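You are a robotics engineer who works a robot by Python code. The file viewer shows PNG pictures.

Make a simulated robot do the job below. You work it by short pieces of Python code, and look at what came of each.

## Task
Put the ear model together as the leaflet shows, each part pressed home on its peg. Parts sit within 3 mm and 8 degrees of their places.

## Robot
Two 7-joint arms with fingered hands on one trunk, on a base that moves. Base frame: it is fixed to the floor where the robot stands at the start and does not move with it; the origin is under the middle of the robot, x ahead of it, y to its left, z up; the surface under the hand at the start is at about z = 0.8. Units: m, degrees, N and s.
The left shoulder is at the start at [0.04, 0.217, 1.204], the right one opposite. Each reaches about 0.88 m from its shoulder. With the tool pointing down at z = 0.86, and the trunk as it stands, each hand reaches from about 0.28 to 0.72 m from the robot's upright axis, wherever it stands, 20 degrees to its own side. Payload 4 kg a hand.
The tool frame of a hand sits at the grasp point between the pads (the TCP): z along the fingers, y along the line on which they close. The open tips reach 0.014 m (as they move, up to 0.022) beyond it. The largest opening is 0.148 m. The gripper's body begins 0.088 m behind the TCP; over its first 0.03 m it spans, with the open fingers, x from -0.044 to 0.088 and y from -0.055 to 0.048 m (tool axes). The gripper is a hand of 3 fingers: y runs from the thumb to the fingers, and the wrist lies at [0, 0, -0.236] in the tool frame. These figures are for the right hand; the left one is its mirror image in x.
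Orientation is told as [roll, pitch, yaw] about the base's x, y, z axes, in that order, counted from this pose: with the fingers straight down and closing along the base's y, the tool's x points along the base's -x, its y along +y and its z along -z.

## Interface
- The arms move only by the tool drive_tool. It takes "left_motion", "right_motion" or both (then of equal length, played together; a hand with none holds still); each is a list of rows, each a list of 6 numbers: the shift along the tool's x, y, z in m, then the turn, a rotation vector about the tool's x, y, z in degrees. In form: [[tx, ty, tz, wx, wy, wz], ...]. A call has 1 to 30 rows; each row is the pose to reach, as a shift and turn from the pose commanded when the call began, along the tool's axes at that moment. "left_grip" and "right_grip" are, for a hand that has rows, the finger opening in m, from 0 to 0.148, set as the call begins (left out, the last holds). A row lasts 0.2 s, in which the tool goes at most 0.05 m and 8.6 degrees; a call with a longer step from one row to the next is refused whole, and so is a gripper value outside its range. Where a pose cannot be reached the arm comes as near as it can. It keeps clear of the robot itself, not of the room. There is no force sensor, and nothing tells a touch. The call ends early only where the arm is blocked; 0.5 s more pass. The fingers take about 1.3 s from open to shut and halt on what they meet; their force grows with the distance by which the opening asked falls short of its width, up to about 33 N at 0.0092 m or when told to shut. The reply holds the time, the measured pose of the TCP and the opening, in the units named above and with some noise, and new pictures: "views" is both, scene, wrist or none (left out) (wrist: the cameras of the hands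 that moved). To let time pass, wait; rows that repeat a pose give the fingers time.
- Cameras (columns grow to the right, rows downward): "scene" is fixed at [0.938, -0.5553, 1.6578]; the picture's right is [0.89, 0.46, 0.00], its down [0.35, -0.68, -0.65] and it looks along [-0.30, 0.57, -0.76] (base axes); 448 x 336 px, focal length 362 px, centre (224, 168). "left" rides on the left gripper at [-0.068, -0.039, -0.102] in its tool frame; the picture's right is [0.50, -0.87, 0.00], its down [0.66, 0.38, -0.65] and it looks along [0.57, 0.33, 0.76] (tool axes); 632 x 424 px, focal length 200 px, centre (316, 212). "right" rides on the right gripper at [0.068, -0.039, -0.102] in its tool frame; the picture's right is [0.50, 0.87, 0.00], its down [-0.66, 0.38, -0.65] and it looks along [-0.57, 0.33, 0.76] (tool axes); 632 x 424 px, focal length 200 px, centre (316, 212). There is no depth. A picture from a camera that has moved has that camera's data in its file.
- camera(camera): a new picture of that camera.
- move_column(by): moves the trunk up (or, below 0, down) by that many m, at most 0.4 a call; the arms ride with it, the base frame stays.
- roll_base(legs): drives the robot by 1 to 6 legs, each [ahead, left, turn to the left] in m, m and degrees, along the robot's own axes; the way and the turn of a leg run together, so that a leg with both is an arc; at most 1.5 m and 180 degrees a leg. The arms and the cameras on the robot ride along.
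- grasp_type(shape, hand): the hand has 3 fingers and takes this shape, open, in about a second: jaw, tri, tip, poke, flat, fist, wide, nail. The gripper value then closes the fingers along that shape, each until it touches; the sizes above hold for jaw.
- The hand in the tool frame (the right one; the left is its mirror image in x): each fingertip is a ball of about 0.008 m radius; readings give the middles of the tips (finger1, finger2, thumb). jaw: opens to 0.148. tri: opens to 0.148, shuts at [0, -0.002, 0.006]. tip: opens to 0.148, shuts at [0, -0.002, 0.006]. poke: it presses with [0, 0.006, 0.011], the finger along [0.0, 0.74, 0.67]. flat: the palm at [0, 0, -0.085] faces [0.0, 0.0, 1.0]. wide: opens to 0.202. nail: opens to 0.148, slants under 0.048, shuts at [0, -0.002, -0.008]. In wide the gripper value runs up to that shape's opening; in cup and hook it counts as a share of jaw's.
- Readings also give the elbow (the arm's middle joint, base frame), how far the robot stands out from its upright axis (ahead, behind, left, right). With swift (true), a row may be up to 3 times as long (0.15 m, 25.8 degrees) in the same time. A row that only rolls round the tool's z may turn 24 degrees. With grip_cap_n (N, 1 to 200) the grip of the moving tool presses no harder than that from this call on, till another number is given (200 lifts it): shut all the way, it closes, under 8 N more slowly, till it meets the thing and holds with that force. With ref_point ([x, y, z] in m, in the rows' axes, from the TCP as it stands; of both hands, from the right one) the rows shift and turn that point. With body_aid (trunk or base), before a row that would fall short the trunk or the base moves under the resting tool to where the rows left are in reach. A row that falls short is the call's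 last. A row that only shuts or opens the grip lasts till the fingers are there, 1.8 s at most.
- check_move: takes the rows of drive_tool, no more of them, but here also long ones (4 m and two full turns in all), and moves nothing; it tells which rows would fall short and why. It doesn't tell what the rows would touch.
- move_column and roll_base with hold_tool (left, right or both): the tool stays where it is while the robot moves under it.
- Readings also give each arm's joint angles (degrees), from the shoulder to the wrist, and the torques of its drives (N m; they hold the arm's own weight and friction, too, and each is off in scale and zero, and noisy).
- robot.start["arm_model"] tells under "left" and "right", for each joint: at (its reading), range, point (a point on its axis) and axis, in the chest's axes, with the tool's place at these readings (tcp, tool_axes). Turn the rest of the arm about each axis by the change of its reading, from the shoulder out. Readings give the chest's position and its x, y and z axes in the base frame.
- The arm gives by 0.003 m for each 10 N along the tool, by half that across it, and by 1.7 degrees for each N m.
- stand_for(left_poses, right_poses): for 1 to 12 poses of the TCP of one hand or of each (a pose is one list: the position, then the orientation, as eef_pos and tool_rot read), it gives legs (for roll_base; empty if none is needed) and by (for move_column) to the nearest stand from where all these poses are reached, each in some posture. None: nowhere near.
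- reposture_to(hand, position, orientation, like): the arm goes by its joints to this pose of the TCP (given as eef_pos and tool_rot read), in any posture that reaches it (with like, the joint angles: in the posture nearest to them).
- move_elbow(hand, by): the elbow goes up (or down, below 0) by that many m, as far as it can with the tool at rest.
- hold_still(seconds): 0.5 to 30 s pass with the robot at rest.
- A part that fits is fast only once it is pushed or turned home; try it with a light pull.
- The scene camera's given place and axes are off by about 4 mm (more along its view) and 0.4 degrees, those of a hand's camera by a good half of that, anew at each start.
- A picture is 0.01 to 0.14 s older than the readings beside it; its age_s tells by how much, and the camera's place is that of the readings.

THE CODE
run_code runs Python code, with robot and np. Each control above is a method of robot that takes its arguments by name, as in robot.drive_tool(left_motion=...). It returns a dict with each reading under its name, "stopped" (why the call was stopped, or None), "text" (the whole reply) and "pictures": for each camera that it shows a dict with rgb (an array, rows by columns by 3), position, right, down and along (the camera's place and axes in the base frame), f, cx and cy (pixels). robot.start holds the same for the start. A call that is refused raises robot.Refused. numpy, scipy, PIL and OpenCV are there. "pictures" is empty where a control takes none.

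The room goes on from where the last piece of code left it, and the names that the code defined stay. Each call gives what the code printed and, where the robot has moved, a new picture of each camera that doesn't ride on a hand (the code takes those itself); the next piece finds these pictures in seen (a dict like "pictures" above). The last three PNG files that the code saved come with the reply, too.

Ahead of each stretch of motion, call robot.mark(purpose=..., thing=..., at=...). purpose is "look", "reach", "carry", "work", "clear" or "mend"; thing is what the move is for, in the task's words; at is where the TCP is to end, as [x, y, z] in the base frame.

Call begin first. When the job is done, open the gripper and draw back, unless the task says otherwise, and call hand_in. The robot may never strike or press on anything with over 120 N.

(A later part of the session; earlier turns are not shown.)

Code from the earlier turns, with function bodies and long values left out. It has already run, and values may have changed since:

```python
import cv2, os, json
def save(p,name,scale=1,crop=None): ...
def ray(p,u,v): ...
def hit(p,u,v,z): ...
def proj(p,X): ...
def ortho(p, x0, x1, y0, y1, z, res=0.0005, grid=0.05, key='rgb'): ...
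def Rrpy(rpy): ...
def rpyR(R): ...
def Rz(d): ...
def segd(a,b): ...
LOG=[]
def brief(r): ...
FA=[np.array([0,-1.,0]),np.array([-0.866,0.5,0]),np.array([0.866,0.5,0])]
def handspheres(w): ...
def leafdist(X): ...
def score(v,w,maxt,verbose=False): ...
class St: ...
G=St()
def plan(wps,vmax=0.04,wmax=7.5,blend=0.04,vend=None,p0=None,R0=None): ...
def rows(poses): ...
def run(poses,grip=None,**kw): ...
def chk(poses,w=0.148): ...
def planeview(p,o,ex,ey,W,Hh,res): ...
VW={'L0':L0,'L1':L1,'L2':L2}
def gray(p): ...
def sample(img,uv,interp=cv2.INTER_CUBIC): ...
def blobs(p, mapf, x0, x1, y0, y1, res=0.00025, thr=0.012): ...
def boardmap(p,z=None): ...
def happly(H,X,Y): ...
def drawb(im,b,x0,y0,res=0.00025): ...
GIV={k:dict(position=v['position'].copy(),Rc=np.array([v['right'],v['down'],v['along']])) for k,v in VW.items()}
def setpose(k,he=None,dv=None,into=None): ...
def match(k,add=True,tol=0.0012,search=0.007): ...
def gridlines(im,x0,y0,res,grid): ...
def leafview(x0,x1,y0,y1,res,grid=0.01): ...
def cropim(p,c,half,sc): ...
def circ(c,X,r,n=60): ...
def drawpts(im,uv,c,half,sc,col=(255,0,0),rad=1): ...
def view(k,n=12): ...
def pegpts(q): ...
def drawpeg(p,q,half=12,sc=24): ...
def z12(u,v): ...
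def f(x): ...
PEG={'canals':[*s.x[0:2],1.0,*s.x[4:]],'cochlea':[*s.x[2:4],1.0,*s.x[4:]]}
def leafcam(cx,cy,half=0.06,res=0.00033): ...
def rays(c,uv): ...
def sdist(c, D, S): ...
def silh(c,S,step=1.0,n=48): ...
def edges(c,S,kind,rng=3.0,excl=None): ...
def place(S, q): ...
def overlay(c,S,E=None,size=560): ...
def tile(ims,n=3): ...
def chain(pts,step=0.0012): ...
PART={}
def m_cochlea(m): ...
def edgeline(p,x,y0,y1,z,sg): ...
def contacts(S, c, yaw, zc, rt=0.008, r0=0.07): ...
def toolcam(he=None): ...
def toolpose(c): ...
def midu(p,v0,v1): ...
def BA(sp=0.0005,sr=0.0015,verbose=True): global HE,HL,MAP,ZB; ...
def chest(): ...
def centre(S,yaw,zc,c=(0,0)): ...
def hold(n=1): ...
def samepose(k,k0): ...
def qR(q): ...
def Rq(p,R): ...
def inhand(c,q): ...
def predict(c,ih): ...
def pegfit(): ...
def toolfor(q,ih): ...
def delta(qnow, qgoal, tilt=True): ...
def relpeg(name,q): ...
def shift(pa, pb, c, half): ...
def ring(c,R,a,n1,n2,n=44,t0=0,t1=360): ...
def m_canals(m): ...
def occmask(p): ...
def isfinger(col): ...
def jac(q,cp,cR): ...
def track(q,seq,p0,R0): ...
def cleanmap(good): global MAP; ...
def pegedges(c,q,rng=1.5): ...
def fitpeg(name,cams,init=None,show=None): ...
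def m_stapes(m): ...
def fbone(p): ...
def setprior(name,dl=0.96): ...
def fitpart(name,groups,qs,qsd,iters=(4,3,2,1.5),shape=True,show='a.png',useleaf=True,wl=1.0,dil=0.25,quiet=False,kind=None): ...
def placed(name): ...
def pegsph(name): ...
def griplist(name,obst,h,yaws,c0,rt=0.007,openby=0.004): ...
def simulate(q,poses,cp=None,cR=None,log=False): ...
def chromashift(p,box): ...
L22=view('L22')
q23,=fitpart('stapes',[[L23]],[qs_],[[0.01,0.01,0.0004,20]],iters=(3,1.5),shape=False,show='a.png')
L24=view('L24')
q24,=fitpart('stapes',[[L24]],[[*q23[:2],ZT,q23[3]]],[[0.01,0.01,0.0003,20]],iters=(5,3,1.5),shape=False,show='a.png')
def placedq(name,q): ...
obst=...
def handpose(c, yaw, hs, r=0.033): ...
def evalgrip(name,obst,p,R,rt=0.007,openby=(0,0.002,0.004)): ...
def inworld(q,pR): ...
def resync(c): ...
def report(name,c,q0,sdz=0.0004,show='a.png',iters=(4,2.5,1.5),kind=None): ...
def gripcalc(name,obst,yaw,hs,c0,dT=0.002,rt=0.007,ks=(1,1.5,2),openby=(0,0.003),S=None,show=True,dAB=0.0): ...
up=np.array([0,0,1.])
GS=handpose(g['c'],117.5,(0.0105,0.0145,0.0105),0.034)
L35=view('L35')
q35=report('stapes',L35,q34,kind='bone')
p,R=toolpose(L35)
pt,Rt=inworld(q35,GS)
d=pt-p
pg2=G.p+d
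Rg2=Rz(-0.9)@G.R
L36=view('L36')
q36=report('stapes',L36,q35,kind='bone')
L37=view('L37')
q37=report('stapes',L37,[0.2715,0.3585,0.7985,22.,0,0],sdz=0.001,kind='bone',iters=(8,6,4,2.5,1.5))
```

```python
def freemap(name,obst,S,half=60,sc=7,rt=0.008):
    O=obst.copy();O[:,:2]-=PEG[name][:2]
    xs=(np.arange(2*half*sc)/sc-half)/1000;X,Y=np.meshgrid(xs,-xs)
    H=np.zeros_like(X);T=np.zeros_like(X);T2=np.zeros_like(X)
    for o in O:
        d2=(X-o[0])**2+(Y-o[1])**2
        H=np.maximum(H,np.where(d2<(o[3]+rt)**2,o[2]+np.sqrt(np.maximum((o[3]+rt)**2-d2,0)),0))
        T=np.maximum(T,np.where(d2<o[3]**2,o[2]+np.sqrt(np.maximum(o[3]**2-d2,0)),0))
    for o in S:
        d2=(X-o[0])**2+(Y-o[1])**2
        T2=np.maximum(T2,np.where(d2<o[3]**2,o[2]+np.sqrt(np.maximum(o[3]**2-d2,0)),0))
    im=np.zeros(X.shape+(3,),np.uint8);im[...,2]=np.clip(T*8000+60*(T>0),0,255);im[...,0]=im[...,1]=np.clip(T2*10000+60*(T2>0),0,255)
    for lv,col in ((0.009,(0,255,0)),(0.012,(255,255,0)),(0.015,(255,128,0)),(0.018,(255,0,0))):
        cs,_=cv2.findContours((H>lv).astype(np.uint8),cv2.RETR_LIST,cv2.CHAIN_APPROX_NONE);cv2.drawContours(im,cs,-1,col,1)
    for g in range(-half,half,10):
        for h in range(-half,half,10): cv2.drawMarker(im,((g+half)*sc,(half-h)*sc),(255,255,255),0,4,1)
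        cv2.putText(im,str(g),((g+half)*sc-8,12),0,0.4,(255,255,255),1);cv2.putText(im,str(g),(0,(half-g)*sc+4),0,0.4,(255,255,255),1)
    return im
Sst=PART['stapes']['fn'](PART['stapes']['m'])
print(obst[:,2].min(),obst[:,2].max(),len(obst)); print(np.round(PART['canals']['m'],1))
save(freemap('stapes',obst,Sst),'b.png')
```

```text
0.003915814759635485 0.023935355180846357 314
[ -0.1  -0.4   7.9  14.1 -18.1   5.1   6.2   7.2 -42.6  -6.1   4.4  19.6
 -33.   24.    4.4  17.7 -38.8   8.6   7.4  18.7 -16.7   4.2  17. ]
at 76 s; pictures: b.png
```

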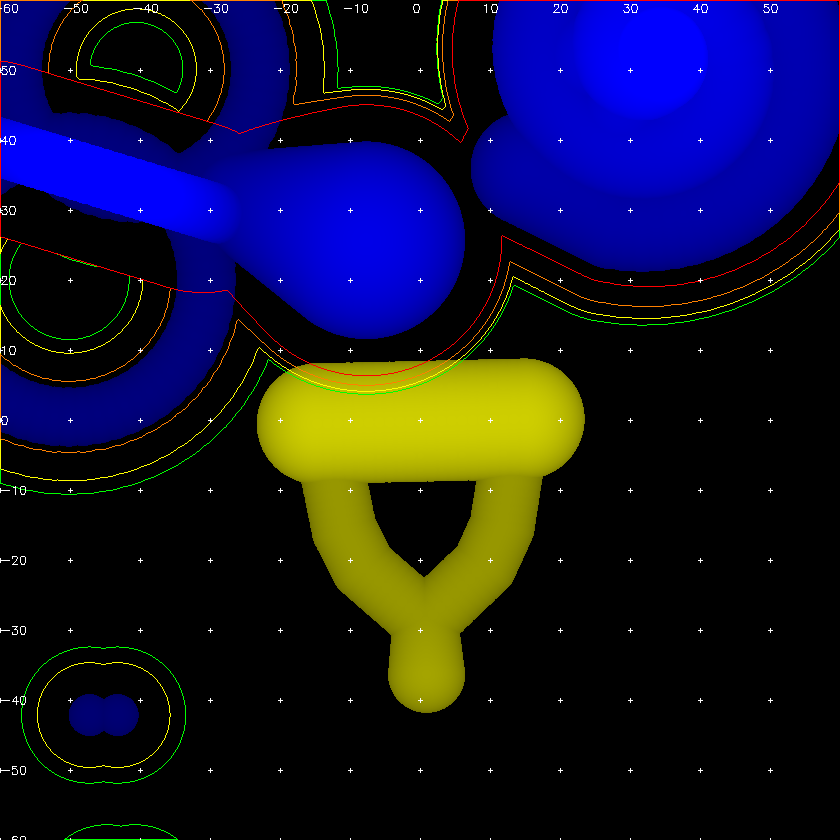

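```python
ims=[]
for k in ['L22','L23','L24','L26','L27','L28','L29','L30','L31','L32','L33','L34']:
    if k not in VW: continue
    c=VW[k];r=GIV[k]['r'];im=cropim(c,(318,195),70,2.4);cv2.putText(im,k+' t%.1f'%r['t'],(4,16),0,0.55,(255,255,0),1);ims.append(im)
    print(k,r['t'],r['left_eef_pos'],r['left_tool_rot'],r['left_gripper_width'],r['left_fingertips'])
save(tile(ims,4),'a.png')
for r in LOG:
    if r['t']>44: print(r['t'],r['left_eef_pos'],r['left_tool_rot'],r['left_gripper_width'],r['left_fingertips'])
```

```text
L22 49.5 [0.2759, 0.3593, 0.8513] [0.0, -0.3, -60.0] 0.0538 [[-0.03, 0.0167, 0.0059], [0.0294, 0.0181, 0.0062], [-0.0004, -0.035, 0.006]]
L23 51.0 [0.273, 0.3599, 0.8155] [0.2, -0.1, -61.5] 0.0544 [[-0.03, 0.0167, 0.0059], [0.0314, 0.0173, 0.0064], [-0.0004, -0.035, 0.006]]
L24 52.0 [0.2731, 0.3598, 0.8151] [0.3, -0.1, -61.5] 0.0366 [[-0.0221, 0.0129, 0.0049], [0.0247, 0.014, 0.0053], [0.0001, -0.0231, 0.0066]]
L26 60.6 [0.2775, 0.3629, 0.8479] [2.0, 4.1, 21.4] 0.066 [[-0.0349, 0.0213, 0.0065], [0.0349, 0.0211, 0.006], [-0.0005, -0.041, 0.0064]]
L27 62.1 [0.2773, 0.3552, 0.8167] [2.3, 2.9, 21.4] 0.0662 [[-0.0352, 0.0207, 0.0046], [0.0349, 0.0211, 0.006], [0.0008, -0.0397, 0.0052]]
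L28 62.7 [0.2772, 0.3557, 0.816] [1.9, 3.0, 21.6] 0.0654 [[-0.035, 0.0201, 0.0063], [0.0349, 0.0211, 0.006], [0.0, -0.0412, 0.0064]]
L29 63.6 [0.279, 0.3546, 0.8153] [1.5, 3.2, 21.4] 0.0509 [[-0.03, 0.0177, 0.0056], [0.0284, 0.0164, 0.0058], [-0.0002, -0.0343, 0.0057]]
L30 64.6 [0.2777, 0.357, 0.8158] [2.2, 3.4, 21.5] 0.0603 [[-0.0292, 0.0157, 0.004], [0.0294, 0.0172, 0.0039], [0.0002, -0.0373, 0.0049]]
L31 64.6 [0.2777, 0.357, 0.8158] [2.2, 3.4, 21.5] 0.0603 [[-0.0292, 0.0157, 0.004], [0.0294, 0.0172, 0.0039], [0.0002, -0.0373, 0.0049]]
L32 66.3 [0.2751, 0.3557, 0.8166] [2.4, 3.9, 14.1] 0.0611 [[-0.0321, 0.0183, 0.0059], [0.0344, 0.0198, 0.0064], [0.0001, -0.0388, 0.0057]]
L33 67.3 [0.2755, 0.3559, 0.817] [2.4, 3.7, 14.1] 0.0413 [[-0.027, 0.016, 0.0066], [0.0268, 0.0148, 0.006], [-0.0002, -0.0271, 0.0064]]
L34 70.0 [0.272, 0.3587, 0.8166] [1.9, 3.4, 4.9] 0.0655 [[-0.0355, 0.0195, 0.0066], [0.0357, 0.0204, 0.0063], [-0.0006, -0.0409, 0.0062]]
45.2 [0.5776, -0.0587, 0.8925] [-0.1, 0.1, 68.1] 0.0338 [[-0.0208, 0.0113, 0.0056], [0.0214, 0.0129, 0.0058], [0.0003, -0.0252, 0.0067]]
49.5 [0.2759, 0.3593, 0.8513] [0.0, -0.3, -60.0] 0.0538 [[-0.03, 0.0167, 0.0059], [0.0294, 0.0181, 0.0062], [-0.0004, -0.035, 0.006]]
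51.0 [0.273, 0.3599, 0.8155] [0.2, -0.1, -61.5] 0.0544 [[-0.03, 0.0167, 0.0059], [0.0314, 0.0173, 0.0064], [-0.0004, -0.035, 0.006]]
52.0 [0.2731, 0.3598, 0.8151] [0.3, -0.1, -61.5] 0.0366 [[-0.0221, 0.0129, 0.0049], [0.0247, 0.014, 0.0053], [0.0001, -0.0231, 0.0066]]
56.4 [0.5853, -0.1114, 0.848] [0.1, -0.3, -87.0] 0.0 [[-0.0046, 0.0047, 0.0075], [0.0056, 0.0047, 0.0054], [-0.0001, -0.0045, 0.0063]]
60.6 [0.2775, 0.3629, 0.8479] [2.0, 4.1, 21.4] 0.066 [[-0.0349, 0.0213, 0.0065], [0.0349, 0.0211, 0.006], [-0.0005, -0.041, 0.0064]]
62.1 [0.2773, 0.3552, 0.8167] [2.3, 2.9, 21.4] 0.0662 [[-0.0352, 0.0207, 0.0046], [0.0349, 0.0211, 0.006], [0.0008, -0.0397, 0.0052]]
62.7 [0.2772, 0.3557, 0.816] [1.9, 3.0, 21.6] 0.0654 [[-0.035, 0.0201, 0.0063], [0.0349, 0.0211, 0.006], [0.0, -0.0412, 0.0064]]
63.6 [0.279, 0.3546, 0.8153] [1.5, 3.2, 21.4] 0.0509 [[-0.03, 0.0177, 0.0056], [0.0284, 0.0164, 0.0058], [-0.0002, -0.0343, 0.0057]]
64.6 [0.2777, 0.357, 0.8158] [2.2, 3.4, 21.5] 0.0603 [[-0.0292, 0.0157, 0.004], [0.0294, 0.0172, 0.0039], [0.0002, -0.0373, 0.0049]]
66.3 [0.2751, 0.3557, 0.8166] [2.4, 3.9, 14.1] 0.0611 [[-0.0321, 0.0183, 0.0059], [0.0344, 0.0198, 0.0064], [0.0001, -0.0388, 0.0057]]
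67.3 [0.2755, 0.3559, 0.817] [2.4, 3.7, 14.1] 0.0413 [[-0.027, 0.016, 0.0066], [0.0268, 0.0148, 0.006], [-0.0002, -0.0271, 0.0064]]
70.0 [0.272, 0.3587, 0.8166] [1.9, 3.4, 4.9] 0.0655 [[-0.0355, 0.0195, 0.0066], [0.0357, 0.0204, 0.0063], [-0.0006, -0.0409, 0.0062]]
73.4 [0.2735, 0.3515, 0.8352] [2.3, -4.1, 89.8] 0.0604 [[-0.0326, 0.0191, 0.0059], [0.0334, 0.0186, 0.0054], [0.0, -0.0373, 0.005]]
74.8 [0.2735, 0.3517, 0.8168] [2.4, -3.9, 88.9] 0.0606 [[-0.0326, 0.0191, 0.0059], [0.0319, 0.0195, 0.0066], [0.0, -0.0373, 0.005]]
76.1 [0.2749, 0.352, 0.8175] [2.4, -4.1, 89.0] 0.0374 [[-0.0168, 0.0098, 0.0029], [0.0129, 0.0067, 0.0004], [0.0011, -0.0226, 0.0039]]
at 76 s; pictures: a.png
```

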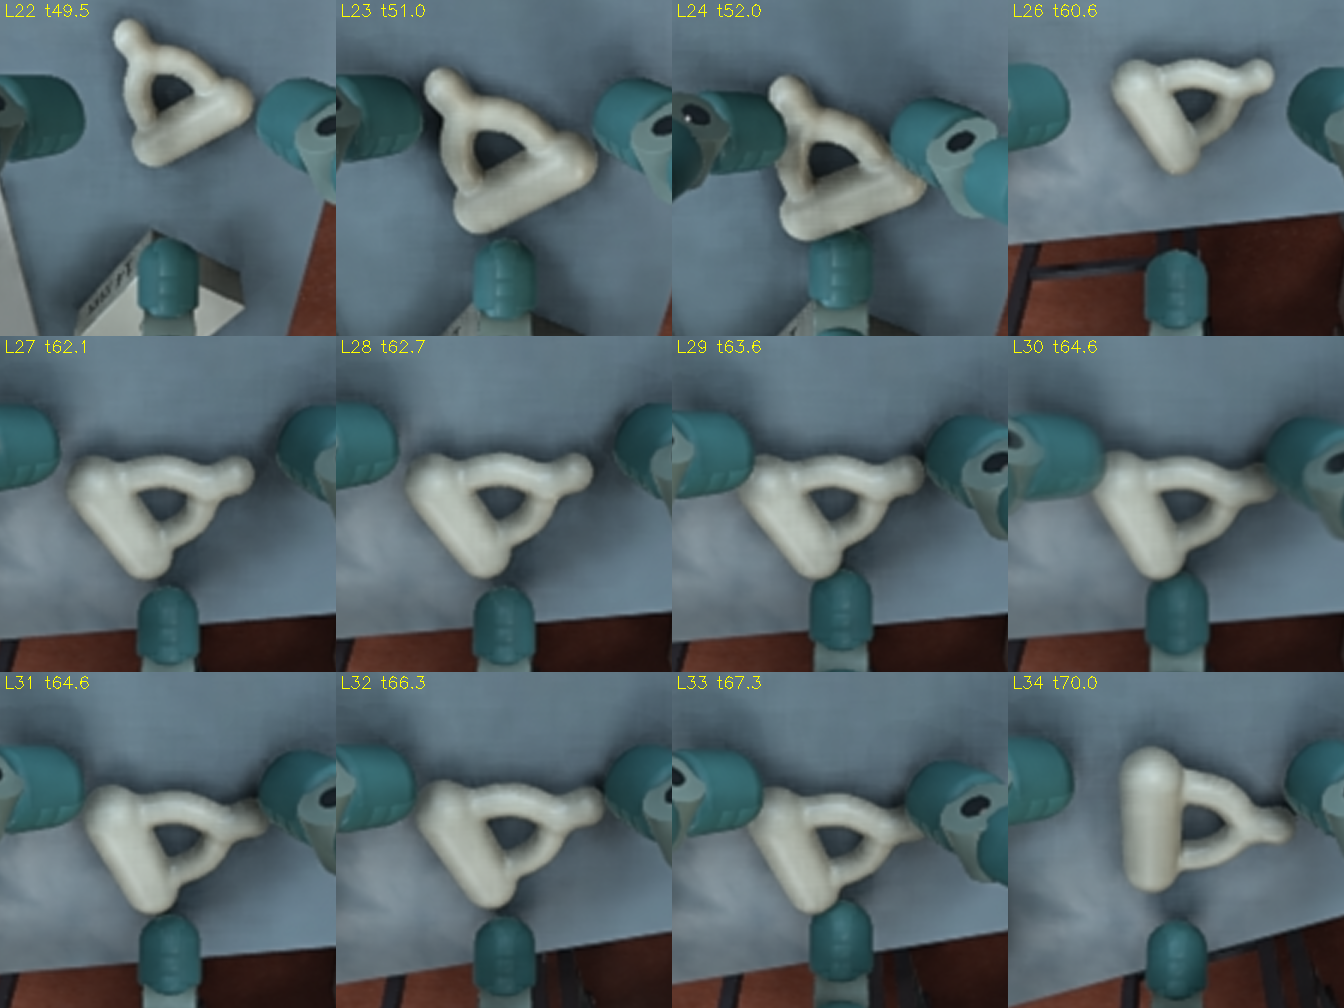

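```python
O_=obst.copy();O_[:,:2]-=PEG['stapes'][:2]
def lst(S,O,yaws,zc=0.0083,rt=0.0078,c=(0,-0.01)):
    rr=np.arange(0.06,0.004,-0.0001);c=np.array(c,float)
    for yaw in yaws:
        az=np.radians([yaw-90,yaw+30,yaw+150]);D=np.c_[np.cos(az),np.sin(az),np.zeros(3)]
        for it in range(40):
            r_=[];X=[]
            for d in D:
                P_=np.array([*c,zc])+rr[:,None]*d;dm=(np.linalg.norm(P_[:,None]-S[None,:,:3],axis=2)-S[None,:,3]-rt).min(1);k=np.argmax(dm<0);r_.append(rr[k]);X.append(P_[k])
            r_=np.array(r_);e=r_-r_.mean()
            if np.abs(e).max()<0.00015: break
            c=c+e@D[:,:2]*0.3
        o=[]
        for x,d in zip(X,D):
            dm=np.linalg.norm(x-S[:,:3],axis=1)-S[:,3]-rt;j=dm.argmin();n=x-S[j,:3];n/=np.linalg.norm(n)
            hz=[h for h in np.arange(0.008,0.04,0.0005) if (np.linalg.norm([x[0],x[1],h]-O[:,:3],axis=1)-O[:,3]-0.008).min()>0][0]
            o.append('(%3d,%3d) side %3d up %2d free@%4.1f'%(round(x[0]*1000),round(x[1]*1000),(np.degrees(np.arctan2(n[1],n[0])-np.arctan2(d[1],d[0]))+180)%360-180,np.degrees(np.arcsin(n[2])),hz*1000))
        print(yaw,np.round(c*1000,1),'r %.1f'%(r_.mean()*1000),' | '.join(o))
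lst(Sst,O_,range(0,121,4))
```

```text
0 [  0.1 -13.6] r 35.3 (  0,-49) side  -3 up 14 free@ 8.0 | ( 31,  4) side -16 up  8 free@ 8.0 | (-30,  4) side  14 up  8 free@15.0
4 [  0.7 -13.7] r 35.2 (  3,-49) side   6 up 14 free@ 8.0 | ( 30,  6) side -13 up  8 free@ 8.0 | (-31,  2) side  18 up  8 free@14.0
8 [  1.4 -13.5] r 34.9 (  6,-48) side  16 up 14 free@ 8.0 | ( 29,  8) side  -8 up  8 free@ 8.0 | (-31,  0) side  21 up  8 free@13.0
12 [  1.9 -12.7] r 34.4 (  9,-46) side  27 up 14 free@ 8.0 | ( 27, 10) side  -3 up  8 free@ 8.0 | (-31, -2) side  23 up  8 free@11.5
16 [  2.  -11.7] r 33.6 ( 11,-44) side  37 up 14 free@ 8.0 | ( 25, 13) side   3 up  8 free@ 8.0 | (-31, -4) side  24 up  8 free@ 9.5
20 [  1.7 -10.4] r 32.5 ( 13,-41) side  48 up 14 free@ 8.0 | ( 23, 14) side  11 up  8 free@ 8.0 | (-30, -5) side  25 up  8 free@ 8.0
24 [ 0.9 -9.3] r 31.1 ( 14,-38) side  58 up 14 free@ 8.0 | ( 19, 16) side  20 up  8 free@ 8.0 | (-30, -6) side  26 up  8 free@ 8.0
28 [-0.1 -8.5] r 29.4 ( 14,-34) side  70 up 14 free@ 8.0 | ( 15, 16) side  29 up  8 free@ 8.0 | (-29, -8) side  27 up  8 free@ 8.0
32 [-0.4 -8.2] r 28.0 ( 14,-32) side  13 up 17 free@ 8.0 | ( 13, 16) side  30 up  8 free@ 8.0 | (-28, -9) side  30 up  8 free@ 8.0
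36 [ 0.  -8.5] r 27.1 ( 16,-30) side   5 up 17 free@ 8.0 | ( 11, 16) side  26 up  8 free@14.5 | (-27,-11) side  35 up  8 free@ 8.0
40 [ 0.9 -8.5] r 26.4 ( 18,-29) side   7 up 17 free@ 8.0 | ( 10, 16) side  21 up  8 free@17.0 | (-25,-13) side  40 up  8 free@ 8.0
44 [ 1.5 -8.4] r 25.6 ( 19,-27) side  14 up 17 free@ 8.0 | (  9, 16) side  17 up  8 free@19.0 | (-23,-15) side  -1 up 17 free@ 8.0
48 [ 1.4 -8.4] r 25.3 ( 20,-25) side  19 up 17 free@ 8.0 | (  7, 16) side  14 up  8 free@21.5 | (-23,-16) side  -9 up 17 free@ 8.0
52 [ 0.9 -8.5] r 25.1 ( 21,-24) side  14 up 17 free@ 8.0 | (  4, 16) side   8 up  8 free@23.5 | (-23,-18) side -10 up 17 free@ 8.0
56 [ 0.6 -8.7] r 25.0 ( 21,-23) side  10 up 17 free@ 8.0 | (  2, 16) side   6 up  8 free@25.0 | (-22,-20) side  -5 up 17 free@ 8.0
60 [ 0.4 -8.8] r 24.9 ( 22,-21) side   6 up 17 free@ 8.0 | (  0, 16) side  -1 up  8 free@26.0 | (-21,-21) side  -1 up 17 free@ 8.0
64 [ 0.2 -8.8] r 24.9 ( 23,-20) side   3 up 17 free@ 8.0 | ( -2, 16) side  -3 up  8 free@26.5 | (-20,-23) side  -8 up 17 free@ 8.0
68 [-0.  -8.8] r 25.1 ( 23,-18) side   7 up 17 free@ 8.0 | ( -4, 16) side  -5 up  8 free@27.0 | (-20,-24) side -11 up 17 free@ 8.0
72 [-0.4 -8.7] r 25.2 ( 23,-16) side  11 up 17 free@ 8.0 | ( -6, 16) side -12 up  8 free@27.5 | (-19,-26) side -16 up 17 free@ 8.0
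76 [-0.8 -8.5] r 25.4 ( 24,-15) side   3 up 17 free@ 8.0 | ( -8, 16) side -14 up  8 free@27.5 | (-18,-27) side -16 up 17 free@ 8.0
80 [-1.  -8.5] r 25.8 ( 24,-13) side -44 up  8 free@ 8.0 | (-10, 16) side -16 up  8 free@27.5 | (-18,-28) side -12 up 17 free@ 8.0
84 [-0.2 -8.4] r 26.6 ( 26,-11) side -38 up  8 free@ 8.0 | (-11, 16) side -21 up  8 free@27.0 | (-16,-30) side  -5 up 17 free@ 8.0
88 [ 0.5 -8.3] r 27.4 ( 28, -9) side -33 up  8 free@ 8.0 | (-12, 16) side -26 up  8 free@27.0 | (-14,-32) side -11 up 17 free@ 8.0
92 [ 0.9 -8.1] r 28.3 ( 29, -7) side -28 up  8 free@ 8.0 | (-14, 16) side -29 up  8 free@26.5 | (-12,-33) side -11 up 17 free@ 8.0
96 [ 0.1 -8.6] r 29.9 ( 30, -5) side -26 up  8 free@ 8.0 | (-17, 16) side -26 up  8 free@25.0 | (-12,-36) side -67 up 14 free@ 8.0
100 [-0.8 -9.9] r 31.7 ( 30, -4) side -26 up  8 free@ 8.0 | (-21, 14) side -16 up  8 free@21.0 | (-12,-40) side -54 up 14 free@ 8.0
104 [ -1.1 -10.9] r 32.9 ( 31, -3) side -25 up  8 free@ 8.0 | (-24, 13) side  -8 up  8 free@15.5 | (-10,-43) side -44 up 14 free@ 8.0
108 [ -1.3 -12. ] r 34.0 ( 31, -2) side -24 up  8 free@ 8.0 | (-27, 11) side  -1 up  8 free@15.0 | ( -8,-45) side -33 up 14 free@ 8.0
112 [ -1.  -12.7] r 34.7 ( 31,  0) side -21 up  8 free@ 8.0 | (-28,  9) side   4 up  8 free@15.0 | ( -6,-47) side -23 up 14 free@ 8.0
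116 [ -0.6 -13.4] r 35.1 ( 31,  2) side -19 up  8 free@ 8.0 | (-30,  6) side   9 up  8 free@15.0 | ( -3,-48) side -13 up 14 free@ 8.0
120 [  0.1 -13.7] r 35.2 ( 31,  4) side -16 up  8 free@ 8.0 | (-30,  4) side  14 up  8 free@15.0 | (  0,-49) side  -3 up 14 free@ 8.0
at 76 s; pictures: none, as the robot has not moved
```

```python
def rep2(k,q0,show='a.png',sdz=0.0005):
    c=VW[k];r0=G.r;G.r=GIV[k]['r']
    try: return report('stapes',c,q0,sdz=sdz,kind='bone',iters=(6,4,2.5,1.5),show=show)
    finally: G.r=r0
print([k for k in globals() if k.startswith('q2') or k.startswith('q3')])
print(np.round(q23,4),np.round(q24,4) if 'q24' in globals() else None)
qa=rep2('L23',list(q23[:4]),'c.png');qb=rep2('L24',list(q24[:4])+[0,0] if 'q24' in globals() else list(q23[:4])+[0,0],'a.png',0.001)
save(L24,'b.png',4,(230,120,410,260))
```

```text
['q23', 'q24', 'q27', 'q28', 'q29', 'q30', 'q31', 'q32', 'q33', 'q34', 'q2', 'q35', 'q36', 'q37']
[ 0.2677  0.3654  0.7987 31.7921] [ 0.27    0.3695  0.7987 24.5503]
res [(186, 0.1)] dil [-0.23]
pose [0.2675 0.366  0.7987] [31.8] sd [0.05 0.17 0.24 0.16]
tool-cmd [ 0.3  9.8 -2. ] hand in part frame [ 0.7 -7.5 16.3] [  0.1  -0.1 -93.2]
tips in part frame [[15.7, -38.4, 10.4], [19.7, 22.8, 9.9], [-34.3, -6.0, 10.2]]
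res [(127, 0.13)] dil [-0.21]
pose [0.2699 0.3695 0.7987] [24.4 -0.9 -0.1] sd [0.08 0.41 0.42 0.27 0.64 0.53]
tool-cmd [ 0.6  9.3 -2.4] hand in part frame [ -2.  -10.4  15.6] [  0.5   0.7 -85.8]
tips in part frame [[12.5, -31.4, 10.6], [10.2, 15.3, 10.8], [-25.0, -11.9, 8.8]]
at 76 s; pictures: c.png, a.png, b.png
```

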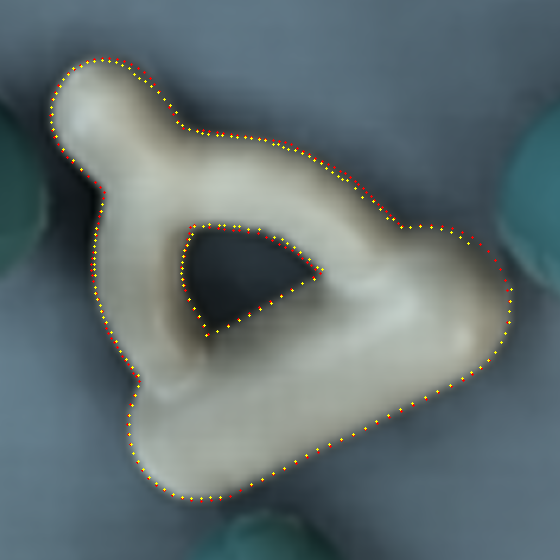

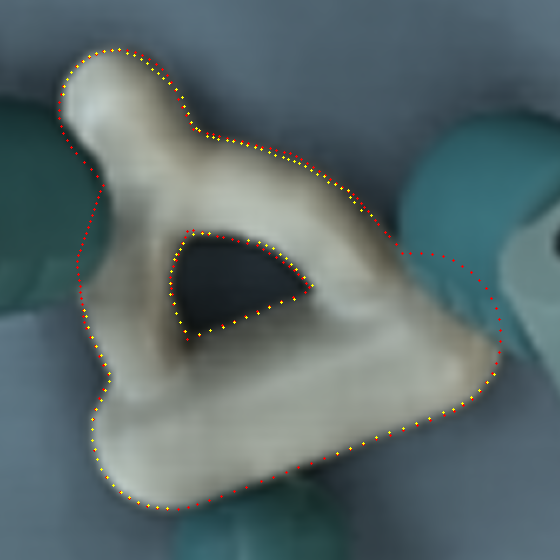

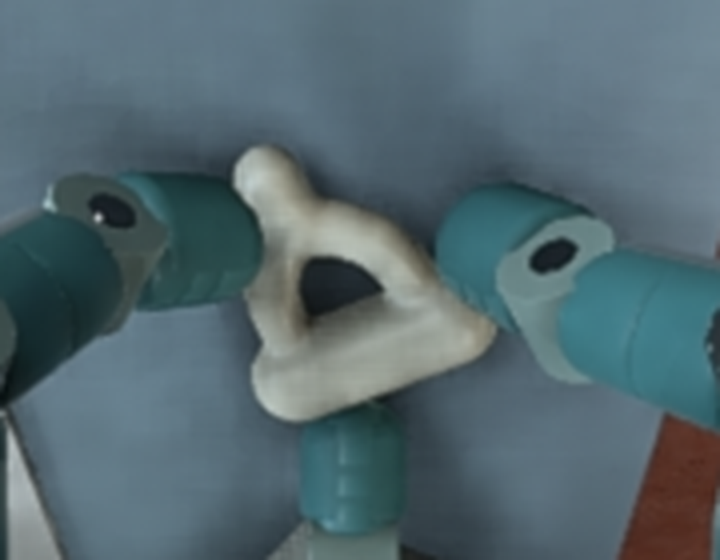

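```python
save(tile([ortho(c,0.20,0.36,0.36,0.52,0.799+h,0.0004,0.02) for c in (L35,L22) for h in (0,0.025)],2),'a.png')
```

```text
at 76 s; pictures: a.png
```

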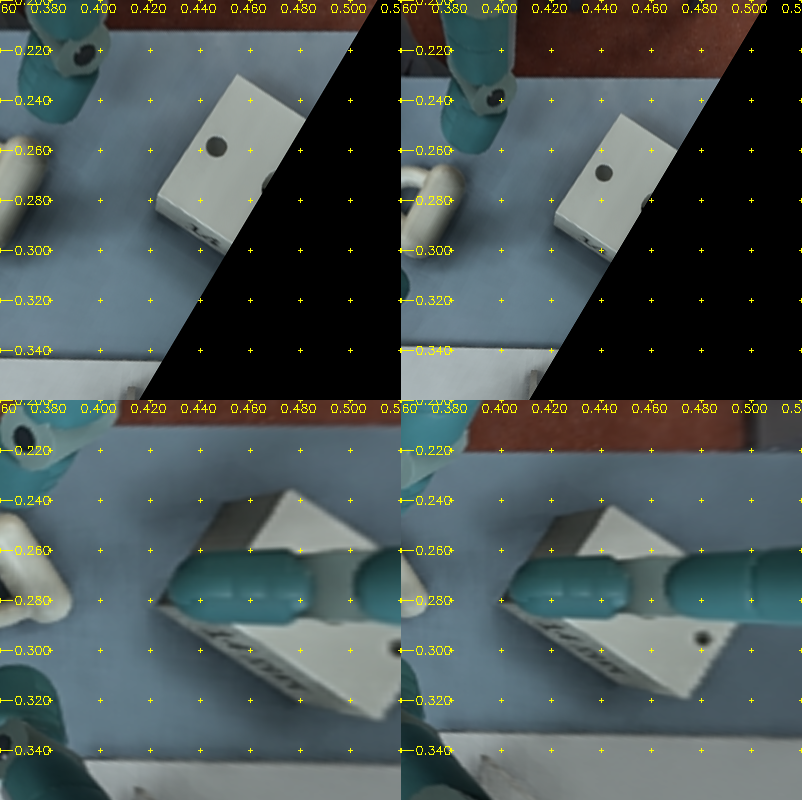

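```python
resync(L37);G.p=np.array([0.2738,0.3520,0.8174]);G.R=Rrpy([2.3,-3.9,88.8])
GN=handpose((0.0012,-0.0085),42,(0.01,0.01,0.01),0.03)
pg,Rg=inworld([q37[0],q37[1],0.799,q37[3]],GN);print(pg,rpyR(Rg))
robot.mark(purpose='mend',thing='stirrup',at=[float(pg[0]),float(pg[1]),0.85])
run(hold(2)+plan([(G.p+up*0.02,G.R),(np.r_[pg[:2],0.85],Rg)],vmax=0.015,blend=0.008),0.060)
r=robot.grasp_type(shape='nail',hand='left');G.r=r;brief(r);print(r['left_fingertips'])
run(hold(1),0.048)
L38=view('L38');save(L38,'b.png',2)
```

```text
[0.27672247 0.35106843 0.815     ] [ 0.          0.         61.63888562]
t 79.0 stopped None pos [0.277, 0.35, 0.8487] rot [-0.1, -0.2, 61.6] w 0.0596 elbow [0.221, 0.5151, 1.3022]
  q [64.0, 105.4, -129.2, 133.7, -154.7, 50.6, 37.3] tq [-0.69, 4.35, 3.0, -0.16, -0.12, -0.32, -0.18] chest [-0.0311, 0.0001, 1.286] base [-0.0318, -0.0023, -30.0]
  cmd [0.2767 0.3511 0.85  ] [ 0.   0.  61.6] tips [[-0.0331, 0.019, 0.0061], [0.0322, 0.0184, 0.0068], [-0.0006, -0.0379, 0.0055]]
t 79.9 stopped None pos [0.2771, 0.35, 0.8486] rot [0.1, -0.2, 61.4] w 0.14 elbow [0.221, 0.5151, 1.3022]
  q [64.0, 105.4, -129.1, 133.7, -154.7, 50.5, 37.2] tq [-0.49, 4.7, 2.15, 0.23, -0.1, -0.15, -0.17] chest [-0.0311, 0.0001, 1.286] base [-0.0318, -0.0022, -30.0]
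[[-0.0701, 0.0396, 0.0063], [0.0697, 0.0395, 0.0059], [-0.0002, -0.081, 0.0065]]
t 82.3 stopped None pos [0.2771, 0.3499, 0.8485] rot [0.1, -0.2, 61.4] w 0.0485 elbow [0.221, 0.5151, 1.3022]
  q [64.0, 105.4, -129.2, 133.7, -154.7, 50.5, 37.2] tq [0.07, 4.75, 2.77, 0.41, -0.05, -0.18, -0.22] chest [-0.0311, 0.0001, 1.286] base [-0.0318, -0.0022, -30.0]
  cmd [0.2767 0.3511 0.85  ] [ 0.   0.  61.6] tips [[-0.0275, 0.0159, -0.0078], [0.0286, 0.0168, -0.0077], [0.0003, -0.0328, -0.0073]]
at 82 s; pictures: scene, b.png
```

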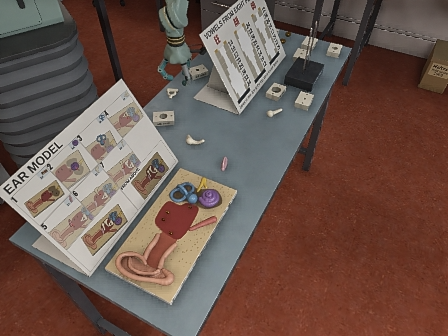

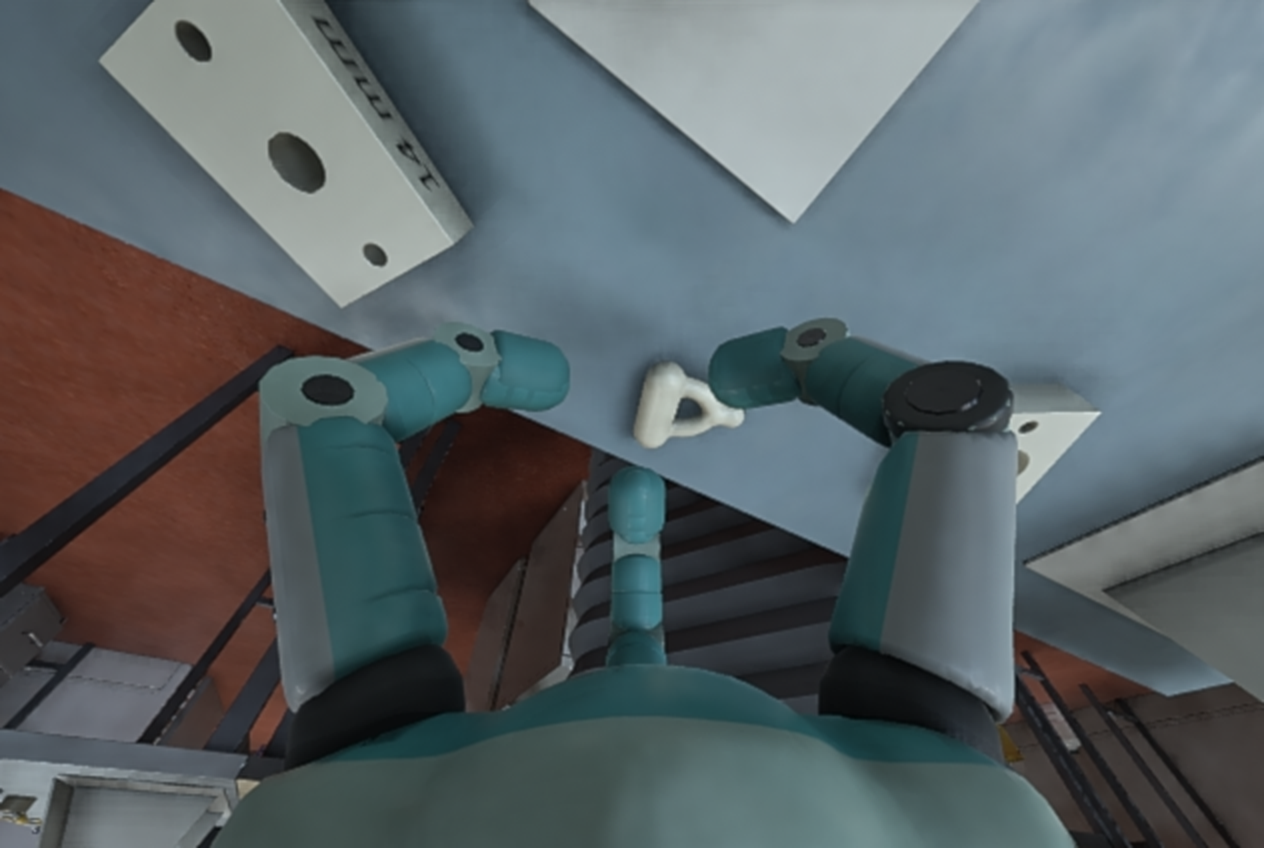

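```python
a=hit(L38,330,184,0.806);b=hit(L38,325,219,0.806);h=hit(L38,368,209,0.804);print(a,b,h)
m_=(a+b)/2;yw=np.degrees(np.arctan2(*(m_-h)[[1,0]]))-90;print(m_,yw)
q38=report('stapes',L38,[m_[0],m_[1],0.7987,yw],kind='bone',iters=(6,4,2.5,1.5))
save(tile([cropim(L38,(265,188),40,8),cropim(L38,(378,185),40,8),cropim(L38,(318,260),40,8),cropim(L35,(250,172),40,8)],2),'b.png')
```

```text
[0.27158673 0.33667572 0.806     ] [0.2357882  0.31838516 0.806     ] [0.26650048 0.28979258 0.804     ]
[0.25368747 0.32753044 0.806     ] 18.753726985715076
res [(124, 0.16)] dil [-0.17]
pose [0.2529 0.3252 0.7987] [20.1] sd [0.22 0.19 0.35 0.27]
tool-cmd [-0.6 -0.5 -1.7] hand in part frame [30.5 15.8 49.6] [ 0.  -0.2 41.4]
tips in part frame [[40.6, 45.9, 57.5], [-2.1, 9.5, 57.2], [51.9, -9.0, 56.9]]
at 82 s; pictures: a.png, b.png
```

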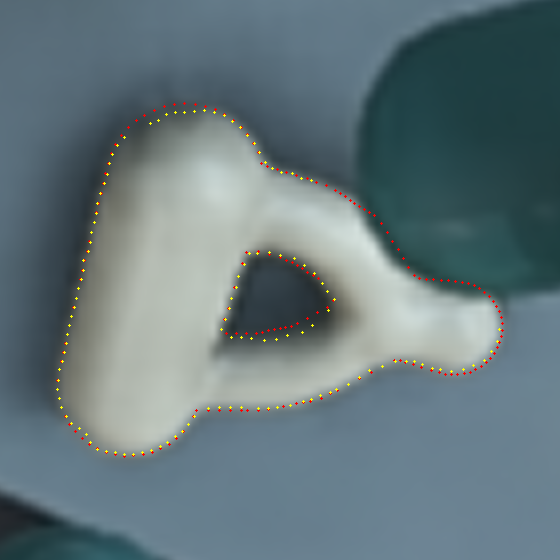

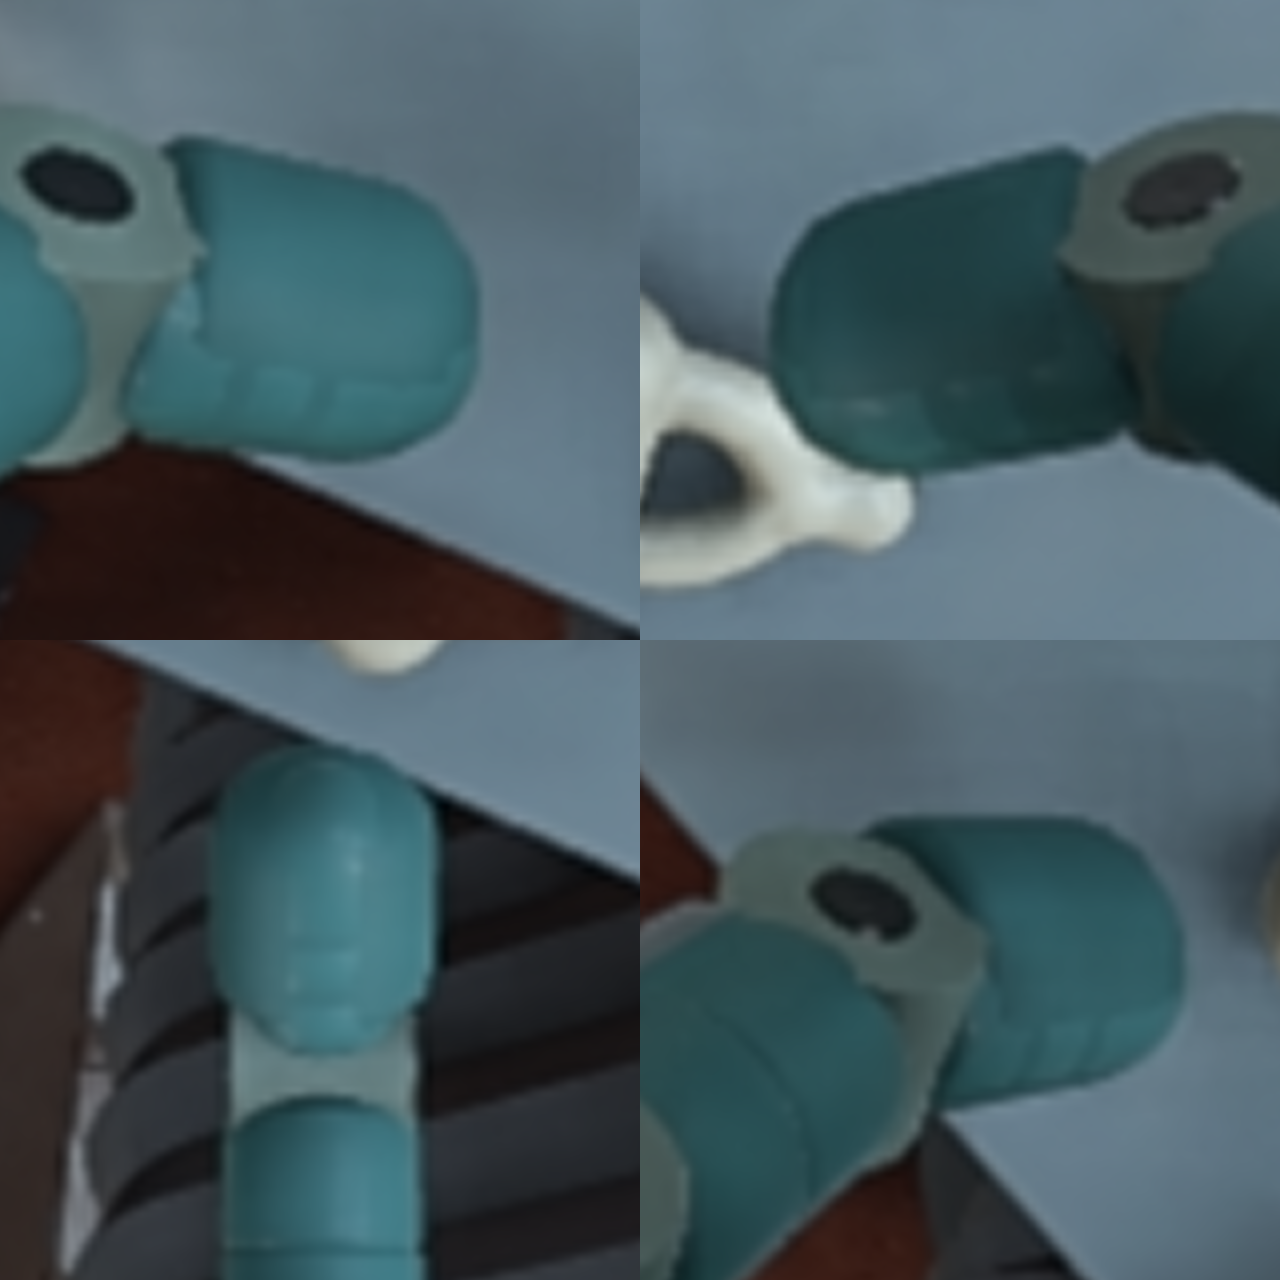

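```python
tc=toolcam();print(FA)
def onplane(u,v,a,off):
    d=ray(tc,u,v);n=np.cross([0,0,1],a);n*=np.sign(n@tc['position']);t=(off-n@tc['position'])/(n@d);X=tc['position']+t*d;return np.round([X@a*1000,X[2]*1000],1)
for off in (0.006,0.007,0.008):
    print(off,'nail DIP A',onplane(225+77/8,148+185/8,FA[0],off),'T',onplane(338+(1183-640)/8,145+190/8,FA[2],off),'PIP',onplane(163.5,194.5,FA[0],off+0.003),'| jaw DIP A',onplane(210+(863-640)/8,132+(903-640)/8,FA[0],off))
im=cropim(L38,(318,215),110,5).copy()
for t in G.r['left_fingertips']:
    t=np.array(t);d=t-tc['position'];d/=np.linalg.norm(d);e1=np.cross(d,[0,0,1]);e1/=np.linalg.norm(e1);e2=np.cross(d,e1)
    for a in np.arange(0,6.28,0.12):
        uv=proj(tc,t+0.008*(np.cos(a)*e1+np.sin(a)*e2));cv2.circle(im,tuple(np.int32((uv-[318,215]+110)*5)),1,(255,255,0),-1)
save(im,'a.png')
```

```text
[array([ 0., -1.,  0.]), array([-0.866,  0.5  ,  0.   ]), array([0.866, 0.5  , 0.   ])]
0.006 nail DIP A [-136.8  157.4] T [ -85.9 -111.6] PIP [-445.8  310. ] | jaw DIP A [-139.4  179.2]
0.007 nail DIP A [-134.1  153.3] T [ -87.  -113.6] PIP [-438.   303.3] | jaw DIP A [-136.6  174.8]
0.008 nail DIP A [-131.4  149.3] T [ -88.1 -115.6] PIP [-430.1  296.7] | jaw DIP A [-133.9  170.5]
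at 82 s; pictures: a.png
```

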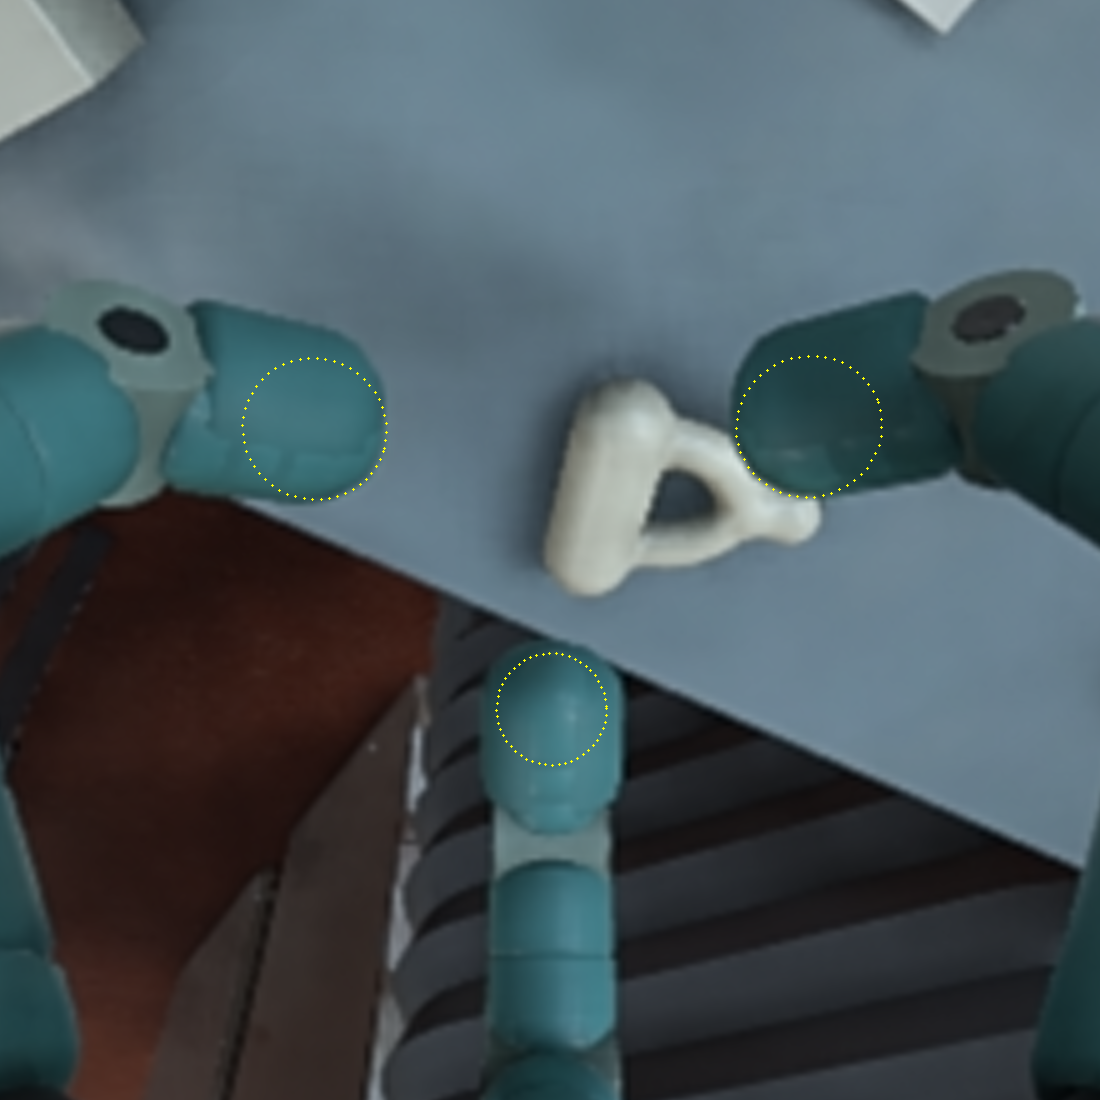

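```python
for off in (0.007,0.008,0.009):
    print(off,'nail DIP A',onplane(225+77/8,148+185/8,FA[1],off),'T',onplane(338+(1183-640)/8,145+190/8,FA[0],off),'PIP',onplane(163.5,194.5,FA[1],off+0.003),'| jaw DIP A',onplane(210+(863-640)/8,132+(903-640)/8,FA[1],off),'PIP',onplane(185,197,FA[1],off+0.003))
print(GIV['L35']['r']['left_fingertips'],G.r['left_fingertips'])
print([k for k in robot.start.keys()]);print(robot.start['text'][:3000])
```

```text
0.007 nail DIP A [ 52.4 -14.7] T [ 53.3 -12.5] PIP [ 66.5 -47.9] | jaw DIP A [52.7 -8.4] PIP [ 60.9 -45.5]
0.008 nail DIP A [ 52.2 -16.1] T [ 53.  -13.9] PIP [ 66.  -48.9] | jaw DIP A [52.5 -9.9] PIP [ 60.6 -46.5]
0.009 nail DIP A [ 52.  -17.5] T [ 52.8 -15.3] PIP [ 65.6 -49.8] | jaw DIP A [ 52.3 -11.4] PIP [ 60.3 -47.4]
[[-0.0326, 0.0191, 0.0059], [0.0334, 0.0186, 0.0054], [0.0, -0.0373, 0.005]] [[-0.0275, 0.0159, -0.0078], [0.0286, 0.0168, -0.0077], [0.0003, -0.0328, -0.0073]]
['stopped', 'text', 't', 'left_eef_pos', 'left_tool_rot', 'left_gripper_width', 'left_shape', 'left_fingertips', 'left_joint angles', 'left_joint torques', 'left_elbow', 'right_eef_pos', 'right_tool_rot', 'right_gripper_width', 'right_shape', 'right_fingertips', 'right_joint angles', 'right_joint torques', 'right_elbow', 'trunk travel left (down, up)', 'robot x, y, heading', 'stands out', 'chest position', 'chest axes', 'pictures', 'arm_model']
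t: 0.0
left_eef_pos: [0.4001, 0.2153, 1.0684]
left_tool_rot: [0.0, 0.1, -0.1]
left_gripper_width: 0.1478
left_shape: jaw
left_fingertips: [[-0.0716, 0.0415, 0.0054], [0.0711, 0.0416, 0.0062], [0.0001, -0.0823, 0.0067]]
left_joint angles: [93.3, 47.6, -72.9, 122.9, -126.3, 132.8, -61.6]
left_joint torques: [15.54, -2.01, 5.8, -3.21, -0.03, -0.19, -0.11]
left_elbow: [0.3083, 0.466, 1.2266]
right_eef_pos: [0.3581, -0.1362, 1.1354]
right_tool_rot: [0.1, 0.1, -0.1]
right_gripper_width: 0.1481
right_shape: jaw
right_fingertips: [[0.0709, 0.0409, 0.0056], [-0.0715, 0.0408, 0.0058], [0.0001, -0.0826, 0.0058]]
right_joint angles: [104.2, 35.1, -71.6, 123.7, -113.4, 132.2, 135.5]
right_joint torques: [14.1, -0.84, 5.23, -1.59, 0.06, 0.03, 0.18]
right_elbow: [0.344, -0.4041, 1.293]
trunk travel left (down, up): [-0.375, 0.131]
robot x, y, heading: [-0.0006, 0.001, -0.2]
stands out: [0.494, 0.276, 0.539, 0.474]
chest position: [0.0045, -0.0004, 1.2035]
chest axes: [[1.0, 0.0, -0.0042], [0.0, 1.0, -0.0004], [0.0042, 0.0004, 1.0]]
at 82 s; pictures: none, as the robot has not moved
```

```python
def nailpose(c,yaw,h=0.0095): return np.array([*c,h-0.0076]),Rrpy([0,0,yaw])
GN=nailpose((-0.0002,-0.0083),32.5)
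pg,Rg=inworld([q38[0],q38[1],0.799,q38[3]],GN);print(pg,rpyR(Rg))
pt,Rt=toolpose(L38);off=G.p-pt;print(off)
P=plan([(pg+np.r_[off[:2],0]+up*0.030,Rg),(pg+np.r_[off[:2],0]+up*0.018,Rg)],vmax=0.02,blend=0.008)
chk(P,0.048)
robot.mark(purpose='reach',thing='stirrup',at=[float(x) for x in pg])
run(P)
L39=view('L39');q39=report('stapes',L39,q38,kind='bone');save(L39,'b.png',3,(200,110,440,300))
```

```text
[0.25552464 0.31735723 0.8009    ] [ 0.          0.         52.56688209]
[0.00061733 0.00051397 0.00167783]
5 left hand would fall short: row 4, 5 (row 4: joint 3, 5 at its end (1 is at the shoulder); short by 0.012 m and 1.0 degrees; another posture of the arm reaches the last pose; with body_aid the robot looks for a place from which the rows are in reach)
left fingertips at the last pose, as now bent (base frame): [[0.259, 0.348, 0.827], [0.225, 0.304, 0.827], [0.28, 0.297, 0.826]]
min leaflet clearance 0.051861750196739304
t 83.6 stopped None pos [0.2589, 0.3232, 0.8321] rot [0.4, 0.3, 53.6] w 0.0485 elbow [0.2376, 0.512, 1.2755]
  q [74.2, 101.7, -141.7, 137.2, -163.2, 56.3, 36.2] tq [0.32, 1.72, 1.92, 0.22, 0.07, -0.11, -0.25] chest [-0.0309, 0.0002, 1.2807] base [-0.0318, -0.0022, -30.0]
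  cmd [0.2561 0.3179 0.8189] [ 0.   0.  52.6] tips [[-0.0275, 0.0159, -0.0078], [0.0286, 0.0168, -0.0077], [-0.0002, -0.0322, -0.008]]
res [(132, 0.09)] dil [-0.12]
pose [0.252  0.3244 0.7989] [19.8] sd [0.18 0.1  0.3  0.24]
tool-cmd [ 1.5  4.5 14.8] hand in part frame [ 4.6 -3.8 34.9] [ 0.5  0.3 33.8]
tips in part frame [[18.6, 24.6, 42.7], [-28.5, -5.8, 42.8], [22.7, -30.5, 42.6]]
at 84 s; pictures: scene, a.png, b.png
```

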